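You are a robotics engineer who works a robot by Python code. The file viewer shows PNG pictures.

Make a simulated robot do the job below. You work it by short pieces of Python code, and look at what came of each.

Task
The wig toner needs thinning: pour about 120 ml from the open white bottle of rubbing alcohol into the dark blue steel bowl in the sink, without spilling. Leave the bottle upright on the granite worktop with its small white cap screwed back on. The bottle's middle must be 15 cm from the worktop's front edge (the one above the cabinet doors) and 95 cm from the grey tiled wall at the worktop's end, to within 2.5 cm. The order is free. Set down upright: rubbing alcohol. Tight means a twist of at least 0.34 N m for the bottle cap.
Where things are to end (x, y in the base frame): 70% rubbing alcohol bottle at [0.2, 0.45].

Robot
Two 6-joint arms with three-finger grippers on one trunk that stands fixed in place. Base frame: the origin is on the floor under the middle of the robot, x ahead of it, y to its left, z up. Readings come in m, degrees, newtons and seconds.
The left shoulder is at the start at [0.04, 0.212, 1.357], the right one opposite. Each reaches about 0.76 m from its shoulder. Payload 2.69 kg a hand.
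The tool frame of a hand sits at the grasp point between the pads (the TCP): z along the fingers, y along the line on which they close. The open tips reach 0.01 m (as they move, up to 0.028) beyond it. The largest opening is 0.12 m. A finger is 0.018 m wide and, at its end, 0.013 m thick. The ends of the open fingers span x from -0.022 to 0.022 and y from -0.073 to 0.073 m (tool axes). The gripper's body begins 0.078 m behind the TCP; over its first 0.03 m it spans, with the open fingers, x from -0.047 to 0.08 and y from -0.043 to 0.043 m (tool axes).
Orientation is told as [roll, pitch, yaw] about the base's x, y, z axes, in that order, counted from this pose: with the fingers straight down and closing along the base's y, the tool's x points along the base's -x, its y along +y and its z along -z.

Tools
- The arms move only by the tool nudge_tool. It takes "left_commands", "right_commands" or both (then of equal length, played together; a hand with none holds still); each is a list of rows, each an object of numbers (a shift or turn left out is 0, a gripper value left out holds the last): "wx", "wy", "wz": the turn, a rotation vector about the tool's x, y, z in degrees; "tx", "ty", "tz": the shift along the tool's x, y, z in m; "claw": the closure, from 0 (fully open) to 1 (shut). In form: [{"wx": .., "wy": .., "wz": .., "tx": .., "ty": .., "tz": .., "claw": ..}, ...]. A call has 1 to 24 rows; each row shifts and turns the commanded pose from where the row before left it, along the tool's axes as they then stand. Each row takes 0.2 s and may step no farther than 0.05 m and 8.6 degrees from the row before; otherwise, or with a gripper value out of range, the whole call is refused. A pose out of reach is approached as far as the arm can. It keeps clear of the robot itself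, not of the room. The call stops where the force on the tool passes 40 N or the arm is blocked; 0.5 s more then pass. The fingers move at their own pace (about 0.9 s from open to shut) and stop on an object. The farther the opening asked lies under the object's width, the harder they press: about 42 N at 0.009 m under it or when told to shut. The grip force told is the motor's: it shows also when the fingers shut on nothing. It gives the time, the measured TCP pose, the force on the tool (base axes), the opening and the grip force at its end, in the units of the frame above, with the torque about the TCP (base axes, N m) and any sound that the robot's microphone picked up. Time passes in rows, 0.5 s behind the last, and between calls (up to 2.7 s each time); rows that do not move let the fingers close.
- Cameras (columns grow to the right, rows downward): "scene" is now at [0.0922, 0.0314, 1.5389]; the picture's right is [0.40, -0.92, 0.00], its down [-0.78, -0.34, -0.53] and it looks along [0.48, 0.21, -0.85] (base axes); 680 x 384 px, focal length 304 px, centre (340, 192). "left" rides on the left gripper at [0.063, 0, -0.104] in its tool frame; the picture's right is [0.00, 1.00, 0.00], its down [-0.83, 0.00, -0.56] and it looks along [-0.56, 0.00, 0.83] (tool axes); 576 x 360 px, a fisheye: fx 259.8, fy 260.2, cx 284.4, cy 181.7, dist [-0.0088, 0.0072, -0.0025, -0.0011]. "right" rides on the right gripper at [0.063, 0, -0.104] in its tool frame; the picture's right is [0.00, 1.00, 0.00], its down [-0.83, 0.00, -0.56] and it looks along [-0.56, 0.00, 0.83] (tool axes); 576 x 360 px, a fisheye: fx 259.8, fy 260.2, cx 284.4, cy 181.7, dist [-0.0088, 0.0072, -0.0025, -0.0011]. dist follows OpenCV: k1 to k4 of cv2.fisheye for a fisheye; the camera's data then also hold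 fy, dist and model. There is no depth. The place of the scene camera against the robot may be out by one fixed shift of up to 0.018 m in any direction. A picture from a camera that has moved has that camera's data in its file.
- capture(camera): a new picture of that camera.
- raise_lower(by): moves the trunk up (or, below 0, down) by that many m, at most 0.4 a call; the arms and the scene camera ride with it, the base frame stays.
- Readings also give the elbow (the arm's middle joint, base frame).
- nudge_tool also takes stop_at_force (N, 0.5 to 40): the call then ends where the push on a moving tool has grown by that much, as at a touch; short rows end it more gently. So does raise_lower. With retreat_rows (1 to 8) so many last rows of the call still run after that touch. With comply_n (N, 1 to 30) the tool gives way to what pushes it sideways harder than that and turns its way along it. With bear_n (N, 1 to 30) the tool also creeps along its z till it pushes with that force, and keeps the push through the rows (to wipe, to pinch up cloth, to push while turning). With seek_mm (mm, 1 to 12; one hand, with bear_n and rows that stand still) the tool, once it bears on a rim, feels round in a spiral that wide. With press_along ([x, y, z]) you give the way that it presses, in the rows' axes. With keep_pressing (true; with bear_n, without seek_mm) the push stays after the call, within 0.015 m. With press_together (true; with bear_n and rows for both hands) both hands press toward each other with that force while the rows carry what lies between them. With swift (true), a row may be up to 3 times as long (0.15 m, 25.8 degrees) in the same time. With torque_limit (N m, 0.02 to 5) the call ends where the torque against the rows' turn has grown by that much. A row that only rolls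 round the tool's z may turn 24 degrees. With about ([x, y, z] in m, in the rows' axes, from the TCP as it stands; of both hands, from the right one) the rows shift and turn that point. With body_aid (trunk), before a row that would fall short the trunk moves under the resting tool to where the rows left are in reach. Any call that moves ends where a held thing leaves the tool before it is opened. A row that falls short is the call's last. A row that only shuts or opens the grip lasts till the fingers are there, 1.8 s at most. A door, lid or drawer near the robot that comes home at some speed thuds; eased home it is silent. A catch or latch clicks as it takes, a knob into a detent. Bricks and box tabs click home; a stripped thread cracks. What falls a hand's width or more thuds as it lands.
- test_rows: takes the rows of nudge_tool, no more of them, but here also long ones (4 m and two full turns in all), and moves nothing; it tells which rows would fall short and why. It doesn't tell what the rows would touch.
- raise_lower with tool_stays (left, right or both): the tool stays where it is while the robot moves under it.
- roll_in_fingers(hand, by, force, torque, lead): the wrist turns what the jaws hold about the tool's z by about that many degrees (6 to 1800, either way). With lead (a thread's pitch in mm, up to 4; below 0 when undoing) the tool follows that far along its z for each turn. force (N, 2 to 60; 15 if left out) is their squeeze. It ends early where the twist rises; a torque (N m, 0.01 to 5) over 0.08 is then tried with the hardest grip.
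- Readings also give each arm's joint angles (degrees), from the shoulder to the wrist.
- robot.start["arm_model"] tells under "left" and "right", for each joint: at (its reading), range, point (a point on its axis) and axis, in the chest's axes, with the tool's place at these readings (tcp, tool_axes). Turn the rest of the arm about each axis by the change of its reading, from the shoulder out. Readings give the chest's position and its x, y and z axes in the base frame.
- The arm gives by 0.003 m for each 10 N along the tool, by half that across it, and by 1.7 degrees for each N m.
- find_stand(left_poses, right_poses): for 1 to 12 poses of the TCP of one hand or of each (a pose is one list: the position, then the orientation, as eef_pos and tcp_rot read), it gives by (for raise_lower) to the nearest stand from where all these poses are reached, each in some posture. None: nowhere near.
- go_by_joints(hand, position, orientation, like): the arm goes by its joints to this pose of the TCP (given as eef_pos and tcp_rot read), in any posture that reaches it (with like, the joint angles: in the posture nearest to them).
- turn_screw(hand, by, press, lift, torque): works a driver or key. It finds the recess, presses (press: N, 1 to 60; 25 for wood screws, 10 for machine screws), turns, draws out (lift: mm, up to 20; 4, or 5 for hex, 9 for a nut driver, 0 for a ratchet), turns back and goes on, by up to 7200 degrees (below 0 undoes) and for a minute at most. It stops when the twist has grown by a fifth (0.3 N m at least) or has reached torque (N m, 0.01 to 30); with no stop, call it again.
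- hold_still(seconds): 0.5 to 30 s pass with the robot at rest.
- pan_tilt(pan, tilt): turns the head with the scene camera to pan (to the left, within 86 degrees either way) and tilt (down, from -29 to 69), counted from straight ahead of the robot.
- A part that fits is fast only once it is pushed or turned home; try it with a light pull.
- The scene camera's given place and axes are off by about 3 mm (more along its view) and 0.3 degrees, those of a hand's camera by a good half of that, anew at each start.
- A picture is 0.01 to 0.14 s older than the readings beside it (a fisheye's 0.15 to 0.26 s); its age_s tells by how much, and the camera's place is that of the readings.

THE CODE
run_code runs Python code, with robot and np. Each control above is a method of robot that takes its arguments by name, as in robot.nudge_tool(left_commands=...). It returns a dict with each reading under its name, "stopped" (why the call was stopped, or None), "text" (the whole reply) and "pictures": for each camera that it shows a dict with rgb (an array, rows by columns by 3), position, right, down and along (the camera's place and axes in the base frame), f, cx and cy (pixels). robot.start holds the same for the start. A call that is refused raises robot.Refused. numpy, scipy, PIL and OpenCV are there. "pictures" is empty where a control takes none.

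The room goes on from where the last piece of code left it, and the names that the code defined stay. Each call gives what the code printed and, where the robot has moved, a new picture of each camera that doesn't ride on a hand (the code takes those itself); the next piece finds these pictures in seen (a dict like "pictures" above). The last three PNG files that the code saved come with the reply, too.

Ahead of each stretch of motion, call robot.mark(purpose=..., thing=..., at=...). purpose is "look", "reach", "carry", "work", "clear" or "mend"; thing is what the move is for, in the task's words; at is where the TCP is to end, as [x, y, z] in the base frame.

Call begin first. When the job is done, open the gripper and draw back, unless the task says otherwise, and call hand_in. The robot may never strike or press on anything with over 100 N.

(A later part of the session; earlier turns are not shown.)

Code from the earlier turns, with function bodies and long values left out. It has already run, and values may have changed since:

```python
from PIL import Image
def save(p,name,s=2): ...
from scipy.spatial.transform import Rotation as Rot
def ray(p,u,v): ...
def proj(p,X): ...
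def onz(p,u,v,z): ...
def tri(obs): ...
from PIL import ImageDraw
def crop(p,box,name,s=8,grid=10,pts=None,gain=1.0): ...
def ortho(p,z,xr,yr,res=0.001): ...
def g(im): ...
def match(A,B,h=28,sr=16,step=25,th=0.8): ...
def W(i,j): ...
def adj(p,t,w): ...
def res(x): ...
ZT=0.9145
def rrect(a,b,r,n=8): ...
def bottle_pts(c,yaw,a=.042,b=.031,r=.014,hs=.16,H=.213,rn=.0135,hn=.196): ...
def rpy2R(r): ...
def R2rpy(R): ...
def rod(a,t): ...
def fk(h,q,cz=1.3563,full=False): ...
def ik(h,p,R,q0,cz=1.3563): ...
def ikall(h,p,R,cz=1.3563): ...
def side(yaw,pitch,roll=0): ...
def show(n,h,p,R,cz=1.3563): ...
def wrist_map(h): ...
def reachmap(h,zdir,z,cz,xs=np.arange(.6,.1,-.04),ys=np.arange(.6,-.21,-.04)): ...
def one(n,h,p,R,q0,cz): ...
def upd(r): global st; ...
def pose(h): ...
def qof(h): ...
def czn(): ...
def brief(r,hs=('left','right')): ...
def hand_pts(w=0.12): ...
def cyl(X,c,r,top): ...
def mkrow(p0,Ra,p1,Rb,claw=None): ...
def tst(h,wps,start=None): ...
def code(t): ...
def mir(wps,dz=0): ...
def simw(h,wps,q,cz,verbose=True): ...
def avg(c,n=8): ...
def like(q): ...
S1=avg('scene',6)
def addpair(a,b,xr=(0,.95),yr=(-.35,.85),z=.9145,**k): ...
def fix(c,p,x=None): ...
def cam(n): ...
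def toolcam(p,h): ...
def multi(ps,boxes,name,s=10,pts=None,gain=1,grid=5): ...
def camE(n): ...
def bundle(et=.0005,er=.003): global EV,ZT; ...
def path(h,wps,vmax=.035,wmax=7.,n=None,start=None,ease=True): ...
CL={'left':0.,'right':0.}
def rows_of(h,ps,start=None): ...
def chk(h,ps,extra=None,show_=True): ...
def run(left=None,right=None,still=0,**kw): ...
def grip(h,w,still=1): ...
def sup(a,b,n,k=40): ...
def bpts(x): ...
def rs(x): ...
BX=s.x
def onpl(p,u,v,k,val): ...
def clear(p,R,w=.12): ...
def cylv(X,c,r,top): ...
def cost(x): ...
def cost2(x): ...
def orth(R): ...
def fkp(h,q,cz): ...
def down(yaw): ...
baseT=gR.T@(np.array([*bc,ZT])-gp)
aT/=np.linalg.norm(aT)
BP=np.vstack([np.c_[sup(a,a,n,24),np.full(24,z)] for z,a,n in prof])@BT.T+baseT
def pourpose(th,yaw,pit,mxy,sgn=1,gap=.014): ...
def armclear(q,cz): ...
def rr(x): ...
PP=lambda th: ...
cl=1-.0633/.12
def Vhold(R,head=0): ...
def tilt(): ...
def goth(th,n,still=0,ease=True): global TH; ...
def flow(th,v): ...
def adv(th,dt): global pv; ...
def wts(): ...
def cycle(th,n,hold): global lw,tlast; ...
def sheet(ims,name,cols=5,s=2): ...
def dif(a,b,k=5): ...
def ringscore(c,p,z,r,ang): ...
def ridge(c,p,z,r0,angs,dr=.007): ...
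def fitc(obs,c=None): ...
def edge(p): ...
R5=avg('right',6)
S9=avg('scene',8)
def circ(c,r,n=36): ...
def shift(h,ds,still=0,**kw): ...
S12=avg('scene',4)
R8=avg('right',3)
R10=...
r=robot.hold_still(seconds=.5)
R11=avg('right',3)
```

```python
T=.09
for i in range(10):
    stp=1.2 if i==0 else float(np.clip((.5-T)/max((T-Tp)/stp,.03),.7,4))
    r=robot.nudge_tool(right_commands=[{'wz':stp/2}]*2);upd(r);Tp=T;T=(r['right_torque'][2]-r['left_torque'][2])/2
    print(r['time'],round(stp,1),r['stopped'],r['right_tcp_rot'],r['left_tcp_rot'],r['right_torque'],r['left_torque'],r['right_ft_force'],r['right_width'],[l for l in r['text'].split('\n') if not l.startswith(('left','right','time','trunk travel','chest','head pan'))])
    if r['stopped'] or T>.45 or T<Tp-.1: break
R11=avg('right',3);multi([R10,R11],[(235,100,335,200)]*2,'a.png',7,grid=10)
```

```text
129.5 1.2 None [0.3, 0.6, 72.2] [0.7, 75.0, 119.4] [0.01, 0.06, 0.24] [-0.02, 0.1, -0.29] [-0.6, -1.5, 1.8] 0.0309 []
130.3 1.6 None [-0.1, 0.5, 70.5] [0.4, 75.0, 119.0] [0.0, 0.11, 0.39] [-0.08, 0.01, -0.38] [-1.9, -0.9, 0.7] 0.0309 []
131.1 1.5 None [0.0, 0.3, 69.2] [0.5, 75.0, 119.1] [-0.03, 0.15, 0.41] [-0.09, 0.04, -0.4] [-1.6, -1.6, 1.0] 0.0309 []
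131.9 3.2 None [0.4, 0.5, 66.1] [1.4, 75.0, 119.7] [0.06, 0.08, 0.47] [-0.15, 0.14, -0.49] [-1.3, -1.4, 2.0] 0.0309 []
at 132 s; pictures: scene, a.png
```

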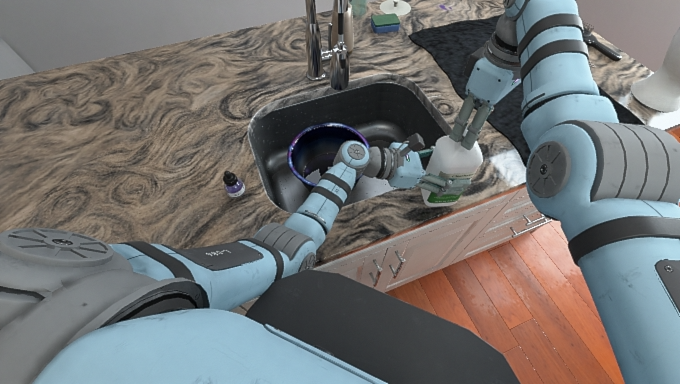

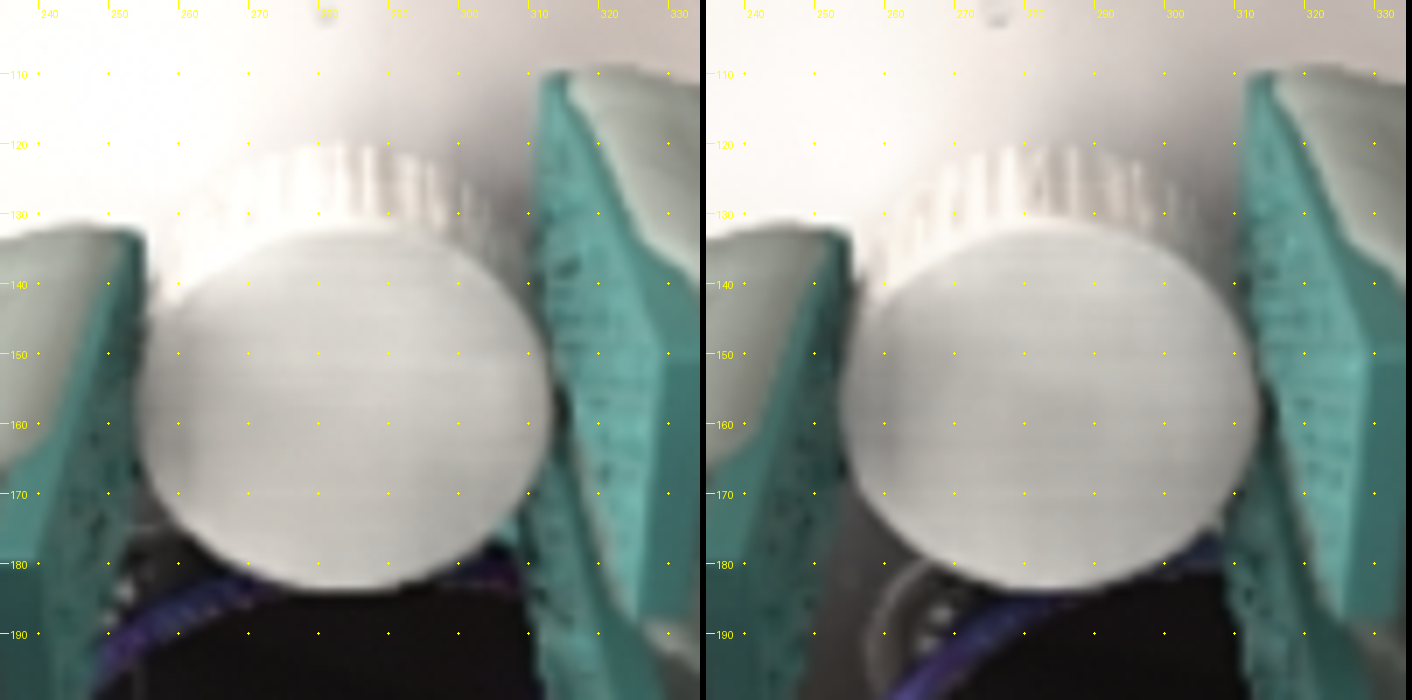

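```python
x2,y2=(-.25,.55),(.1,1.1)
ims=[]
for c in(fix('right',R5),camE('L1'),fix('scene',S9),fix('scene',S1)):
    im=Image.fromarray(ortho(c,ZT,x2,y2,.0015));d=ImageDraw.Draw(im)
    for x in np.arange(-.2,.55,.1):
        for y in np.arange(.2,1.1,.1):
            j,i=(y2[1]-y)/.0015,(x2[1]-x)/.0015;d.ellipse([j-2,i-2,j+2,i+2],fill=(255,255,0));d.text((j+3,i),f'{x:.1f},{y:.1f}',fill=(255,255,0))
    ims.append(np.array(im))
sheet(ims,'a.png',2,1)
def upright(yaw):
    R=side(yaw,15);return Rot.align_vectors([[0,0,1]],[R@aT])[0].as_matrix()@R
for yaw in(-60,-55,-50,-45,-40):
    R=upright(yaw);pF=np.array([.2,.45,ZT])-R@baseT;hd=np.array([np.cos(np.radians(yaw)),np.sin(np.radians(yaw)),0])
    for n,p,Rr_ in(('up2',pF+[0,0,.02],R),('set',pF,R),('back',pF-.075*hd,side(yaw,12)),('back',pF-.075*hd,side(yaw,5))):
        one(f'{yaw} {n}','left',p,Rr_,[-32,64,50,-19,95,-134],czn())
```

```text
-60 up2 1.3572 [ -35.4   66.3   51.3  -15.8   94.2 -134.5] 
-60 set 1.3572 [ -26.    61.1   43.6  -25.2   98.5 -133.2] 
-60 back 1.3572 [ -14.3   60.8   16.9  -35.2  115.  -139.3] ERR 0.0301
-60 back 1.3572 [ -17.8   59.4   19.9  -28.3  115.  -138. ] ERR 0.0443
-55 up2 1.3572 [ -44.9   68.6   57.3   -5.4   87.5 -138.4] 
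-55 set 1.3572 [ -35.2   62.9   50.6  -15.3   90.8 -135.2] 
-55 back 1.3572 [ -16.    59.5   15.2  -31.1  115.  -139.2] ERR 0.0210
-55 back 1.3572 [ -19.3   58.    18.4  -24.4  115.  -138.1] ERR 0.0348
-50 up2 1.3572 [ -53.9   70.9   62.8    5.2   82.  -143.6] 
-50 set 1.3572 [ -43.5   64.5   56.8   -5.9   84.1 -138.5] 
-50 back 1.3572 [ -17.5   58.    13.5  -27.2  115.  -139.1] ERR 0.0115
-50 back 1.3572 [ -20.7   56.5   17.   -20.7  115.  -138.2] ERR 0.0251
-45 up2 1.3572 [ -62.3   73.3   68.1   16.    77.8 -149.9] 
-45 set 1.3572 [ -51.    66.    62.6    3.4   78.3 -142.9] 
-45 back 1.3572 [ -18.9   56.4   12.   -23.5  114.9 -139.1] ERR 0.0019
-45 back 1.3572 [ -21.8   54.8   15.6  -17.2  115.  -138.4] ERR 0.0152
-40 up2 1.3572 [ -66.    73.3   71.4   22.5   75.3 -153.6] ERR 0.0033
-40 set 1.3572 [ -57.6   67.3   68.    12.6   73.5 -148.1] 
-40 back 1.3572 [ -40.6   57.9   35.5   -3.2   99.6 -140.2] 
-40 back 1.3572 [ -22.7   53.    14.3  -13.9  115.  -138.6] ERR 0.0051
at 132 s; pictures: a.png
```

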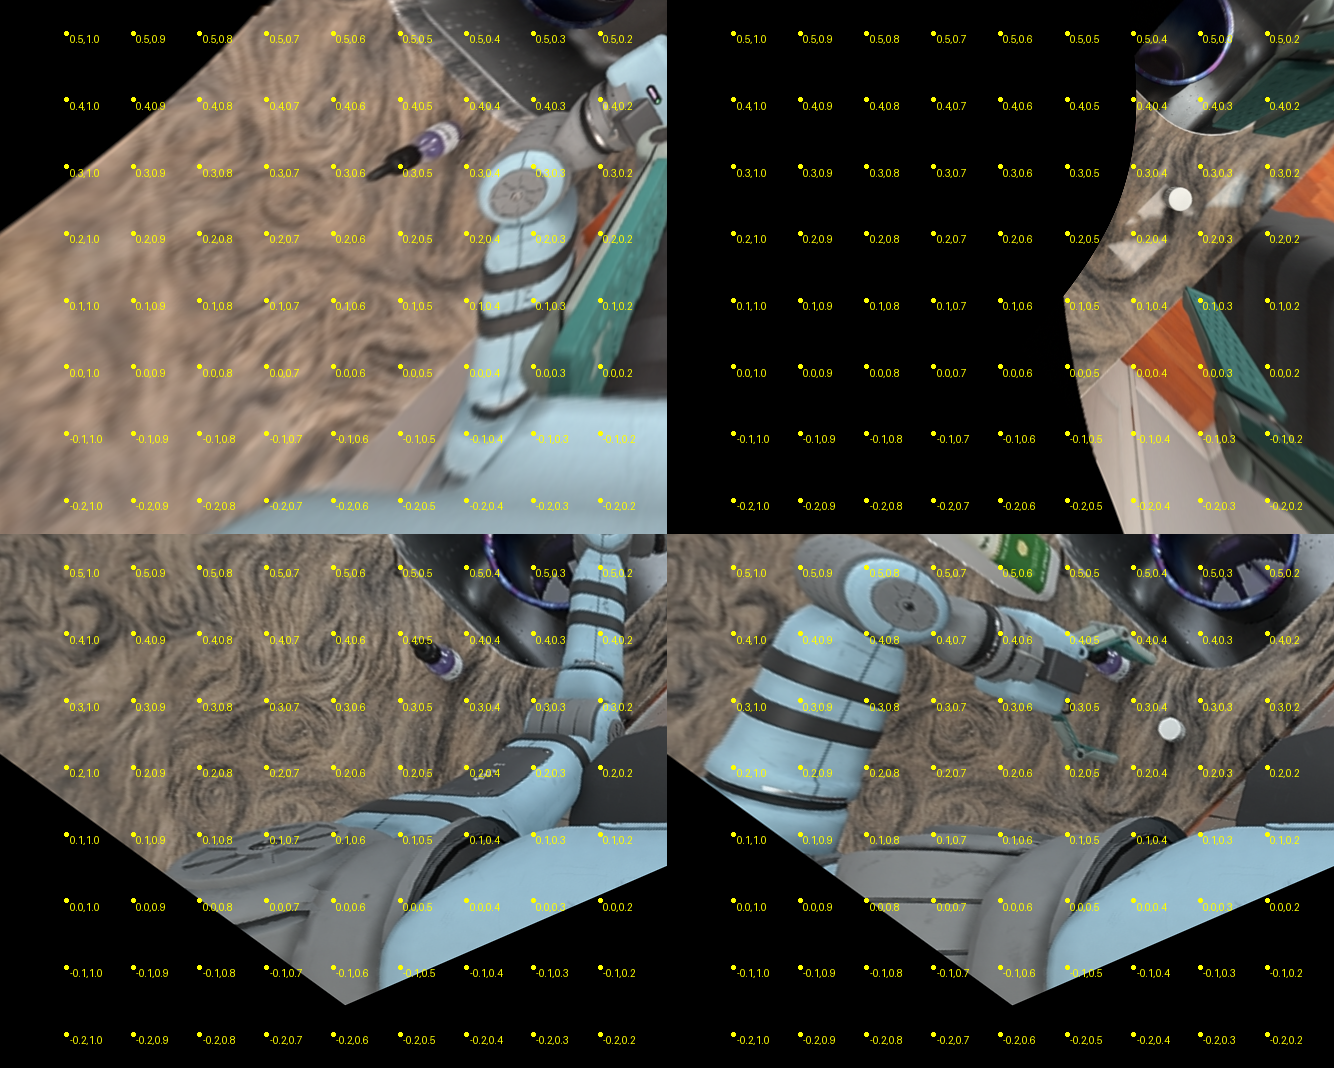

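```python
pEnd=[.545,-.13,1.20]
robot.mark(purpose='clear',thing='small white cap',at=pEnd)
CL['right']=.5
p,R=pose('right')
psR=[(p,R,.5)]+path('right',[([.537,-.033,1.183],down(66),.4),(pEnd,down(55),0.)],vmax=.028)
if chk('right',psR,show_=False):
    r=run(right=psR)
    S13=avg('scene',6);crop(S13,(420,105,510,215),'b.png',9)
    R12=avg('right',4);save(R12,'a.png')
CL['left']=cl
RF=upright(-48);pF=np.array([.2,.45,ZT])-RF@baseT
p,R=pose('left')
psL=path('left',[(p+[-.01,.016,.014],upright(-60)),([.355,.2,1.033],upright(-58)),(pF+[.016,-.022,.013],upright(-50)),(pF+[0,0,.004],RF)],vmax=.036)
chk('left',psL,lambda p,R,c:'low %.3f drop %.3f'%((BP@R.T+p)[:,2].min()-ZT,cyl(np.vstack([BP,hand_pts(.075)])@R.T+p,(.347,.421),.022,1.0)))
hd=np.array([np.cos(np.radians(-48)),np.sin(np.radians(-48)),0])
for b,u,yw,pt in[(.04,.012,-46,16),(.08,.035,-42,18),(.09,.06,-42,18)]: one('back','left',pF-b*hd+[0,0,u],side(yw,pt),[-45,64,50,-5,90,-138],czn())
```

```text
right 8 rows; err 0.0085 dq 6 [  83.   -9.   30.   -1. -115.  -46.] right hand would fall short: row 5, 6 (row 5: joint 5 at its end (1 is at the shoulder); short by 0.023 m and 3.0 degrees; the last pose is in reach with the trunk moved by -0.1 m; with body_aid the robot looks for a place from which the rows are in reach)
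0 [ 0.5306 -0.0199  1.0253] [  25.   -6.   66. -114.   60.  -79.]  low 0.011 drop 0.231
1 [0.5157 0.0019 1.0304] [  20.   -4.   75. -114.   61.  -75.]  low 0.016 drop 0.205
2 [0.4946 0.0294 1.0313] [  16.    0.   82. -111.   63.  -73.]  low 0.017 drop 0.173
3 [0.4726 0.0561 1.0319] [  11.    5.   89. -107.   64.  -71.]  low 0.017 drop 0.142
4 [0.4502 0.0824 1.0324] [   7.   10.   94. -103.   63.  -70.]  low 0.018 drop 0.112
5 [0.4276 0.1087 1.0327] [  2.  16.  98. -97.  61. -70.]  low 0.018 drop 0.087
6 [0.4053 0.1351 1.0329] [ -3.  22. 101. -90.  58. -72.]  low 0.018 drop 0.068
7 [0.3834 0.162  1.033 ] [ -8.  29. 103. -82.  55. -75.]  low 0.018 drop 0.059
8 [0.3625 0.1896 1.033 ] [-13.  37. 103. -72.  51. -81.]  low 0.018 drop 0.060
9 [0.3428 0.218  1.033 ] [-19.  44. 103. -59.  48. -90.]  low 0.018 drop 0.053
10 [0.3241 0.2472 1.0329] [ -25.   52.  101.  -45.   46. -101.]  low 0.018 drop 0.050
11 [0.3063 0.2768 1.0326] [ -32.   58.   99.  -30.   46. -113.]  low 0.018 drop 0.048
12 [0.2888 0.3068 1.0322] [ -39.   64.   95.  -17.   49. -126.]  low 0.017 drop 0.038
13 [0.2716 0.3367 1.0315] [ -45.   69.   90.   -6.   54. -135.]  low 0.017 drop 0.034
14 [0.2541 0.3666 1.0306] [ -50.   72.   85.    2.   61. -141.]  low 0.016 drop 0.035
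15 [0.2362 0.3962 1.0295] [ -53.   73.   78.    5.   67. -144.]  low 0.015 drop 0.037
16 [0.2174 0.4253 1.028 ] [ -53.   71.   71.    5.   74. -144.]  low 0.013 drop 0.057
17 [0.2045 0.4435 1.0231] [ -51.   68.   64.    2.   79. -142.]  low 0.008 drop 0.073
18 [0.1981 0.4521 1.0187] [ -48.   66.   60.   -0.   81. -141.]  low 0.004 drop 0.081
left 19 rows; err 0.0000 dq 15 [ -48.   66.   60.   -0.   81. -141.] every row is in reach
back 1.3572 [ -51.6   66.9   53.     3.    87.8 -142.4] 
back 1.3572 [ -65.9   71.9   51.7   17.2   91.6 -147.7] 
back 1.3572 [ -66.    72.7   46.5   17.9   98.2 -145.7] ERR 0.0088
at 133 s; pictures: scene
```

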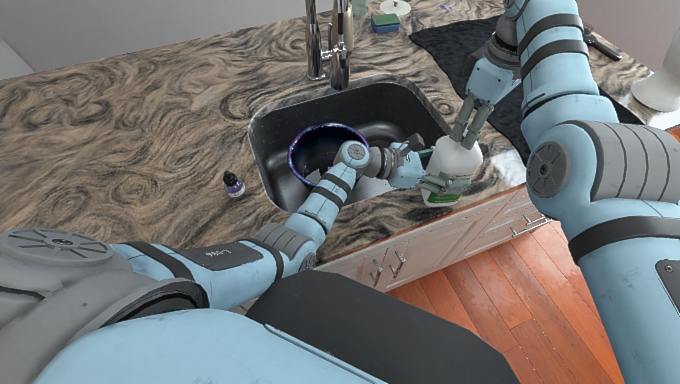

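```python
pEnd=[.565,-.125,1.195];Rend=Rot.from_euler('y',-5,degrees=True).as_matrix()@down(58)
robot.mark(purpose='clear',thing='small white cap',at=pEnd)
CL['right']=.5
p,R=pose('right')
psR=[(p,R,.5)]+path('right',[([.539,-.033,1.183],down(66),.4),(pEnd,Rend,0.)],vmax=.028)
if chk('right',psR):
    rows=rows_of('right',psR);rows[0]={'claw':.5}
    r=robot.nudge_tool(right_commands=rows);brief(r);CL['right']=0.
    S13=avg('scene',6);crop(S13,(420,105,510,215),'b.png',9)
    R12=avg('right',4);save(R12,'a.png')
```

```text
0 [ 0.5379 -0.0308  1.148 ] [  81.  -20.   22.   -3. -104.  -47.]  
1 [ 0.538  -0.0309  1.1582] [  82.  -20.   22.   -3. -105.  -47.]  
2 [ 0.5386 -0.0322  1.1786] [  84.  -20.   22.   -2. -107.  -47.]  
3 [ 0.5445 -0.0513  1.1906] [  81.  -18.   31.   -3. -112.  -48.]  
4 [ 0.5514 -0.0757  1.1935] [  79.  -16.   37.   -4. -114.  -49.]  
5 [ 0.5582 -0.1004  1.1947] [  78.  -13.   40.   -4. -115.  -49.]  
6 [ 0.5627 -0.1168  1.195 ] [  77.  -11.   42.   -4. -115.  -49.]  
7 [ 0.565 -0.125  1.195] [  77.  -10.   42.   -3. -115.  -50.]  
right 8 rows; err 0.0000 dq 9 [  77.  -10.   42.   -3. -115.  -50.] right hand would fall short: row 7 (row 7: joint 5 at its end (1 is at the shoulder); short by 0.009 m and 1.0 degrees; the last pose is in reach with the trunk moved by -0.1 m; with body_aid the robot looks for a place from which the rows are in reach)
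at 133 s; pictures: scene
```

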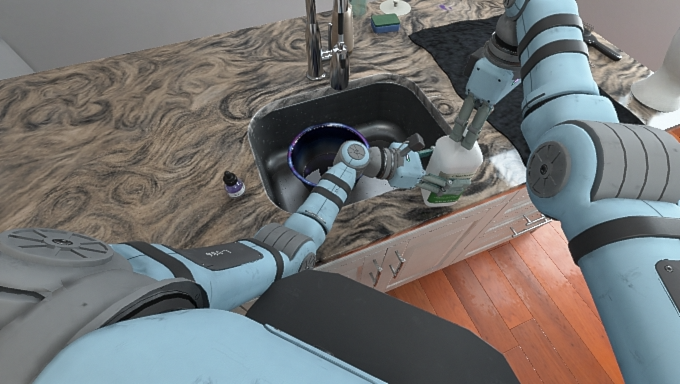

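```python
pEnd=[.58,-.125,1.195];Rend=Rot.from_euler('y',-6,degrees=True).as_matrix()@down(62)
robot.mark(purpose='clear',thing='small white cap',at=pEnd)
CL['right']=.5
p,R=pose('right')
psR=[(p,R,.5)]+path('right',[([.539,-.033,1.183],down(66),.4),(pEnd,Rend,0.)],vmax=.028)
if chk('right',psR):
    rows=rows_of('right',psR);rows[0]={'claw':.5}
    r=robot.nudge_tool(right_commands=rows);brief(r);CL['right']=0.
    S13=avg('scene',6);crop(S13,(420,105,510,215),'b.png',9)
    R12=avg('right',4);save(R12,'a.png')
```

```text
0 [ 0.5379 -0.0308  1.148 ] [  81.  -20.   22.   -3. -104.  -47.]  
1 [ 0.538  -0.031   1.1586] [  82.  -20.   22.   -3. -105.  -47.]  
2 [ 0.5387 -0.0323  1.1798] [  84.  -20.   22.   -2. -107.  -47.]  
3 [ 0.5477 -0.0524  1.1908] [  83.  -18.   29.   -3. -110.  -48.]  
4 [ 0.5585 -0.0765  1.1936] [  82.  -15.   31.   -3. -110.  -50.]  
5 [ 0.5692 -0.1007  1.1947] [  82.  -13.   32.   -3. -109.  -52.]  
6 [ 0.5764 -0.1169  1.195 ] [  82.  -11.   31.   -3. -108.  -53.]  
7 [ 0.58  -0.125  1.195] [  82.  -10.   31.   -2. -107.  -53.]  
right 8 rows; err 0.0000 dq 6 [  82.  -10.   31.   -2. -107.  -53.] every row is in reach
t 134.9 stopped None cz 1.3572
left eef_pos=[0.5365, -0.0282, 1.0156] tcp_rot=[0.0, 74.9, 119.1] ft_force=[0.3, -0.6, -3.7] torque=[0.03, -0.02, -0.02] width=0.0736 finger_force=41.1 joint angles=[26.6, -7.2, 0.0, 61.2, -112.9, 58.0, -82.9]
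right eef_pos=[0.5771, -0.1261, 1.1963] tcp_rot=[-5.7, -2.8, 61.3] ft_force=[0.5, 0.4, 0.0] torque=[0.0, -0.02, 0.0] width=0.1173 finger_force=0.0 joint angles=[80.0, -10.1, 0.0, 36.3, -3.2, -110.1, -52.7]
  >> right joints allow a turn about the tool's z of: [220.0, -120.0]
at 136 s; pictures: scene, b.png, a.png
```

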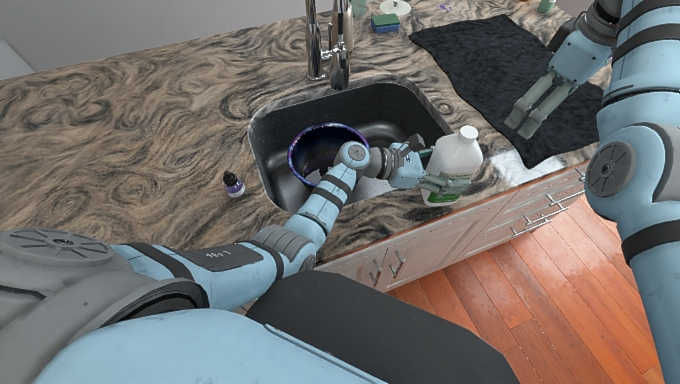

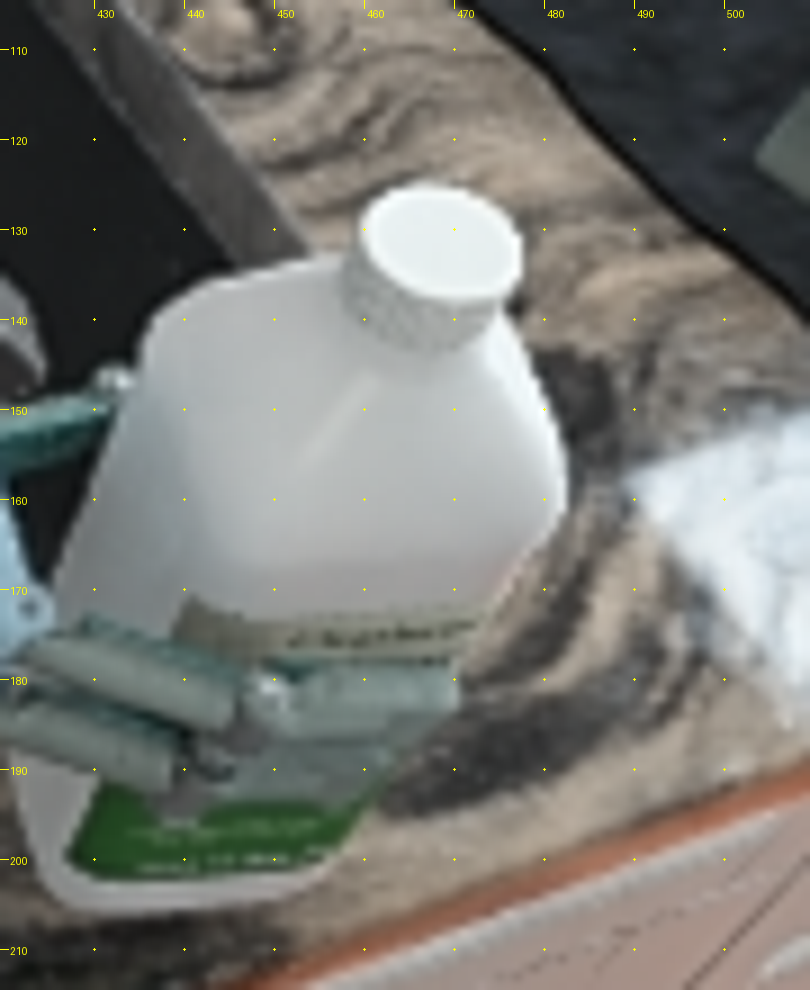

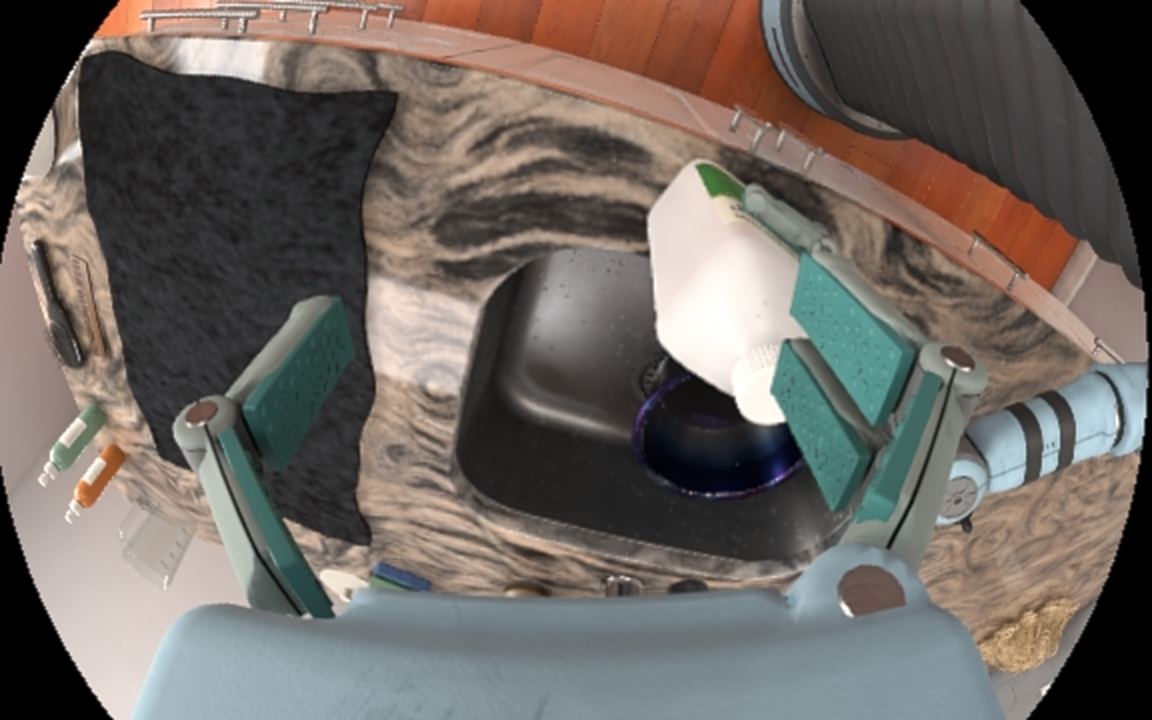

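```python
p,R=pose('left')
psL=path('left',[(p+[-.01,.016,.014],upright(-60)),([.345,.195,1.034],upright(-58)),(pF+[.013,-.024,.013],upright(-50)),(pF+[0,0,.004],RF)],vmax=.036)
print(min(cyl(np.vstack([BP,hand_pts(.075)])@R.T+p,(.347,.421),.022,1.0) for p,R,c in psL))
if chk('left',psL,show_=False):
    robot.mark(purpose='carry',thing='bottle of rubbing alcohol',at=pF.tolist())
    r=run(left=psL)
    if not r['stopped'] and np.linalg.norm(pose('left')[0][:2]-pF[:2])<.008:
        dz=pose('left')[0][2]-pF[2]+.0015
        r=shift('left',[(0,0,-dz/4)]*4,still=3,stop_at_force=4.5)
L15=avg('left',3);save(L15,'a.png')
```

```text
0.042720218643209434
left 19 rows; err 0.0000 dq 16 [ -48.   66.   60.   -0.   81. -141.] every row is in reach
left miss mm [-0.3236  1.4161 -2.6965] deg [-0.1477 -0.1328 -0.1   ]
t 139.7 stopped None cz 1.3574
left eef_pos=[0.1978, 0.4535, 1.016] tcp_rot=[0.0, 75.3, 131.9] ft_force=[0.0, 0.2, -3.5] torque=[-0.02, -0.01, 0.01] width=0.0736 finger_force=41.4 joint angles=[-46.9, 65.3, 0.0, 59.2, -1.7, 81.9, -140.4]
  >> left joints allow a turn about the tool's z of: [30.0, -310.0]
t 141.2 stopped stopped in row 5 (left hand): the force on the tool changed by as much as was asked; the commanded pose now lies on the row's line, as far along as the tool got cz 1.3574
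left eef_pos=[0.1979, 0.4542, 1.016] tcp_rot=[0.1, 75.1, 132.1] ft_force=[-0.1, 0.2, -2.2] torque=[0.03, 0.02, 0.01] width=0.0736 finger_force=41.1 joint angles=[-47.3, 65.4, 0.0, 59.3, -1.5, 81.8, -140.6]
right eef_pos=[0.577, -0.1229, 1.1963] tcp_rot=[-5.8, -2.8, 61.4] ft_force=[0.0, -1.4, 0.0] torque=[0.01, -0.04, 0.0] width=0.1173 finger_force=0.0 joint angles=[80.0, -10.1, 0.0, 36.3, -3.3, -110.1, -52.6]
  >> left joints allow a turn about the tool's z of: [30.0, -310.0]
  >> stopped in row 5 (left hand): the force on the tool changed by as much as was asked; the commanded pose now lies on the row's line, as far along as the tool got
at 141 s; pictures: scene, a.png
```

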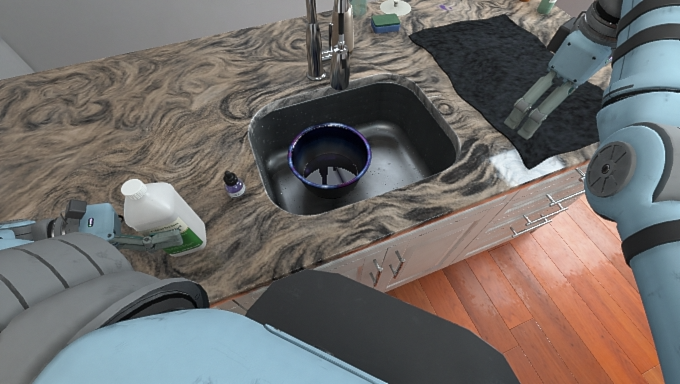

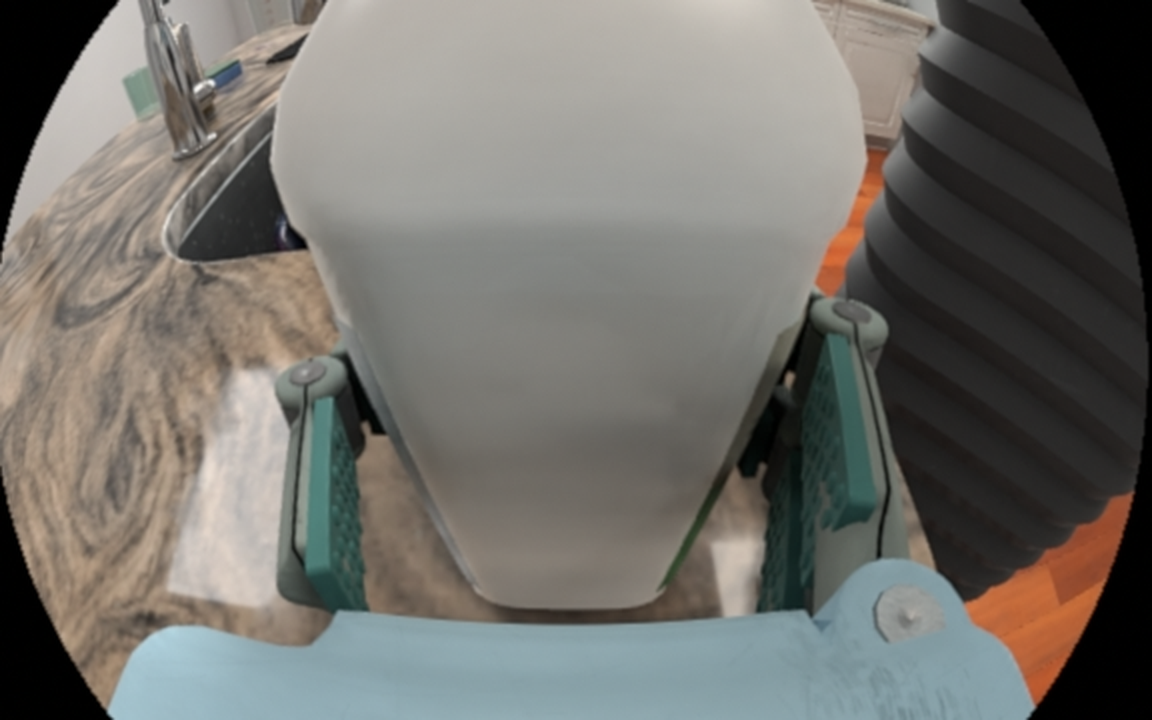

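```python
p,R=pose('left')
done=False
for b,u,yw,pt in[(.105,.035,-38,19),(.095,.03,-39,18),(.085,.028,-41,17)]:
    CL['left']=0.
    pe=pF-b*hd+[0,0,u]
    psL=path('left',[(p-.04*hd+[0,0,.008],side(-46,16),0.),(pe,side(yw,pt),0.)],vmax=.022)
    if chk('left',psL):
        robot.mark(purpose='clear',thing='bottle of rubbing alcohol',at=pe.tolist())
        rows=[{'claw':1-.082/.12},{'claw':0.}]+rows_of('left',psL)+[{'tx':0.}]*2
        r=robot.nudge_tool(left_commands=rows);brief(r);done=True;break
if done:
    L16=avg('left',3);S14=avg('scene',5)
    BF=BX.copy();BF[:5]=[.2,.45,-48,.038,.038]
    pts=np.vstack([bpts(BF),circ([.2,.45,ZT+.2162],.016)])
    crop(L16,(100,0,480,300),'a.png',3,grid=20,pts=proj(fix('left',L16),pts));crop(S14,(90,155,260,280),'b.png',6,pts=proj(fix('scene',S14),pts))
    Image.fromarray(dif(S14,S1,3)).resize((1360,768)).save('c.png')
```

```text
0 [0.1924 0.4604 1.0172] [ -47.   65.   57.   -2.   84. -140.]  
1 [0.1813 0.4727 1.0203] [ -48.   65.   54.   -1.   87. -141.]  
2 [0.1676 0.4878 1.0254] [ -50.   66.   50.    1.   90. -141.]  
3 [0.1541 0.5024 1.0321] [ -53.   67.   48.    5.   92. -142.]  
4 [0.1408 0.5165 1.0402] [ -58.   68.   46.   10.   93. -144.]  
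5 [0.1321 0.5257 1.0464] [ -63.   69.   47.   15.   93. -145.]  
6 [0.1279 0.5301 1.0497] [ -65.   69.   47.   18.   94. -146.]  
left 7 rows; err 0.0000 dq 5 [ -65.   69.   47.   18.   94. -146.] every row is in reach
t 144.2 stopped None cz 1.3581
left eef_pos=[0.1276, 0.5298, 1.0482] tcp_rot=[0.2, 71.1, 142.2] ft_force=[-0.7, 0.0, 0.0] mean force=[0.18, -0.31, 0.42] torque=[-0.01, 0.01, 0.01] width=0.1198 finger_force=0.1 joint angles=[-66.6, 69.7, 0.0, 47.7, 18.6, 93.2, -146.7]
right eef_pos=[0.577, -0.1236, 1.1963] tcp_rot=[-5.8, -2.9, 61.3] ft_force=[0.0, 0.4, 0.1] mean force=[0.48, 0.18, 0.24] torque=[-0.05, -0.03, 0.0] width=0.1173 finger_force=0.1 joint angles=[80.0, -10.1, 0.0, 36.3, -3.3, -110.1, -52.6]
  >> left joints allow a turn about the tool's z of: [20.0, -310.0]
at 144 s; pictures: scene, a.png, b.png, c.png
```

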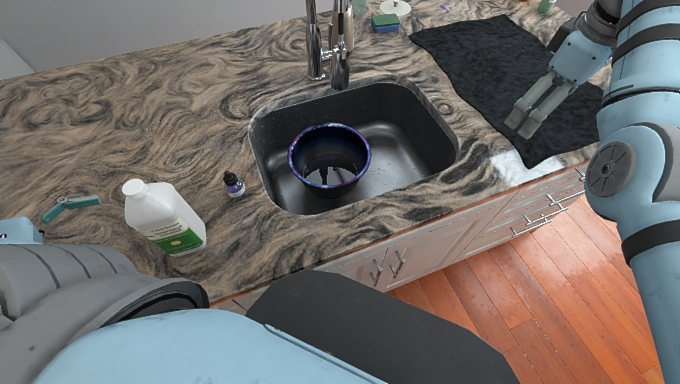

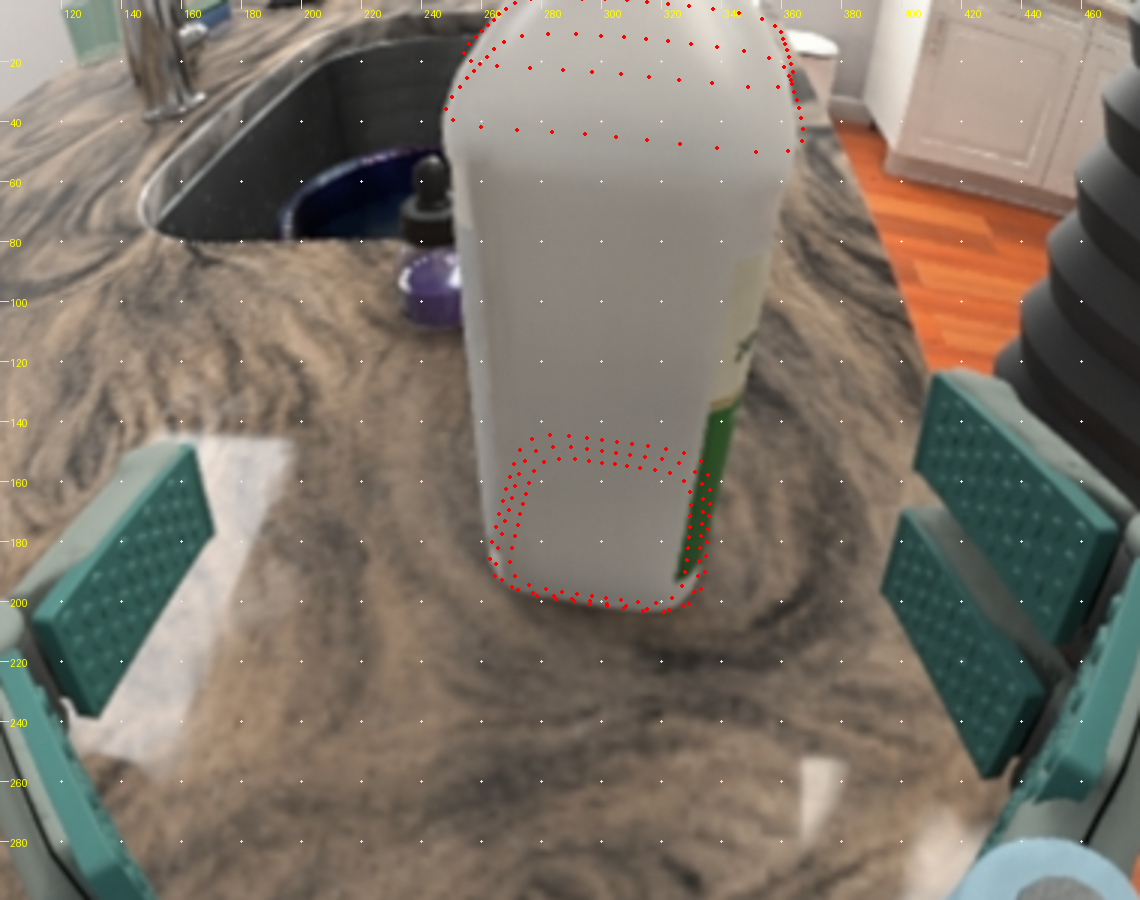

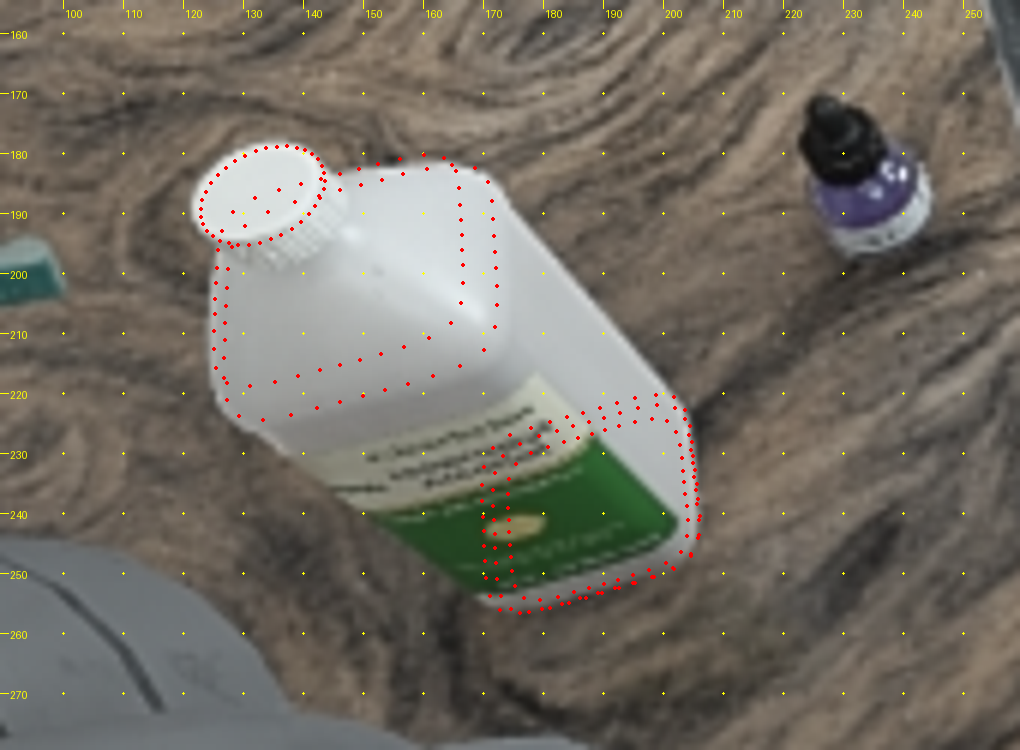

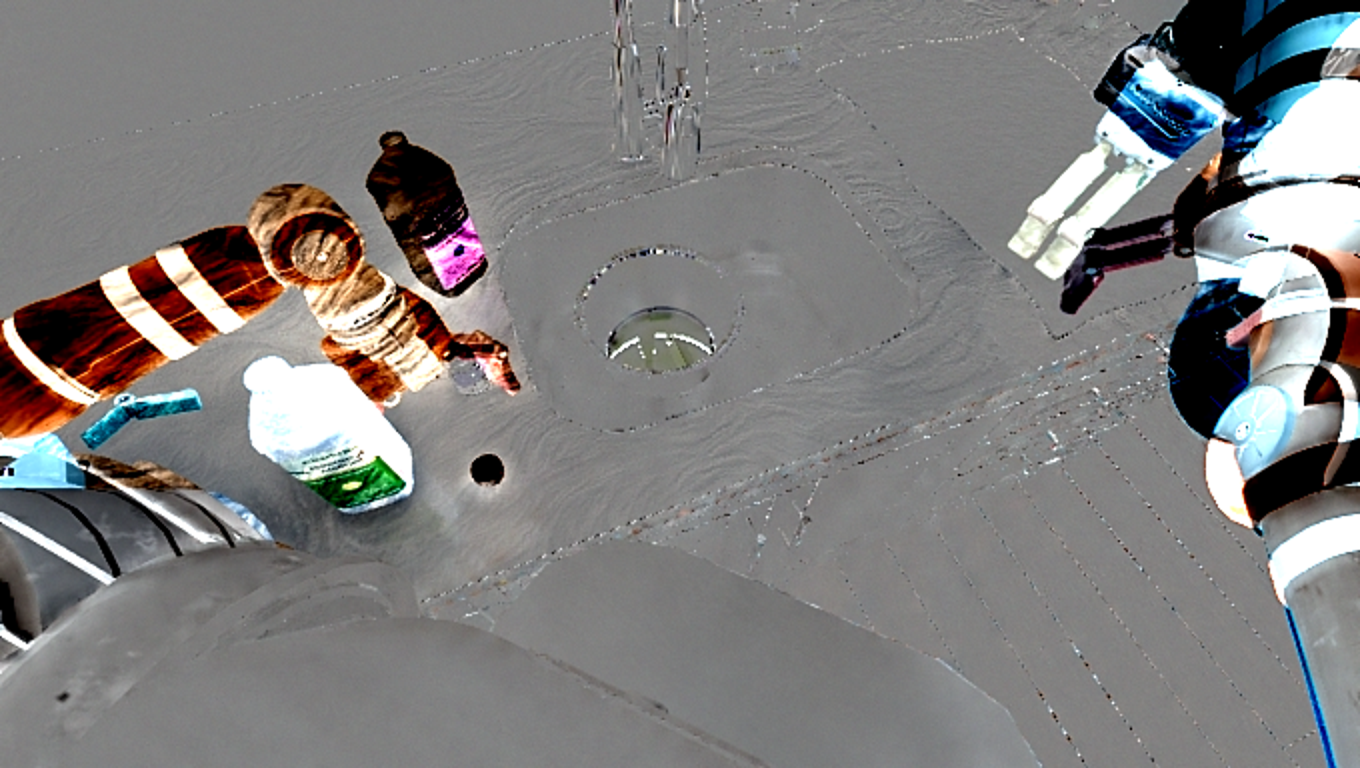

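Request:
hand_in()

```text
Handed in.
```

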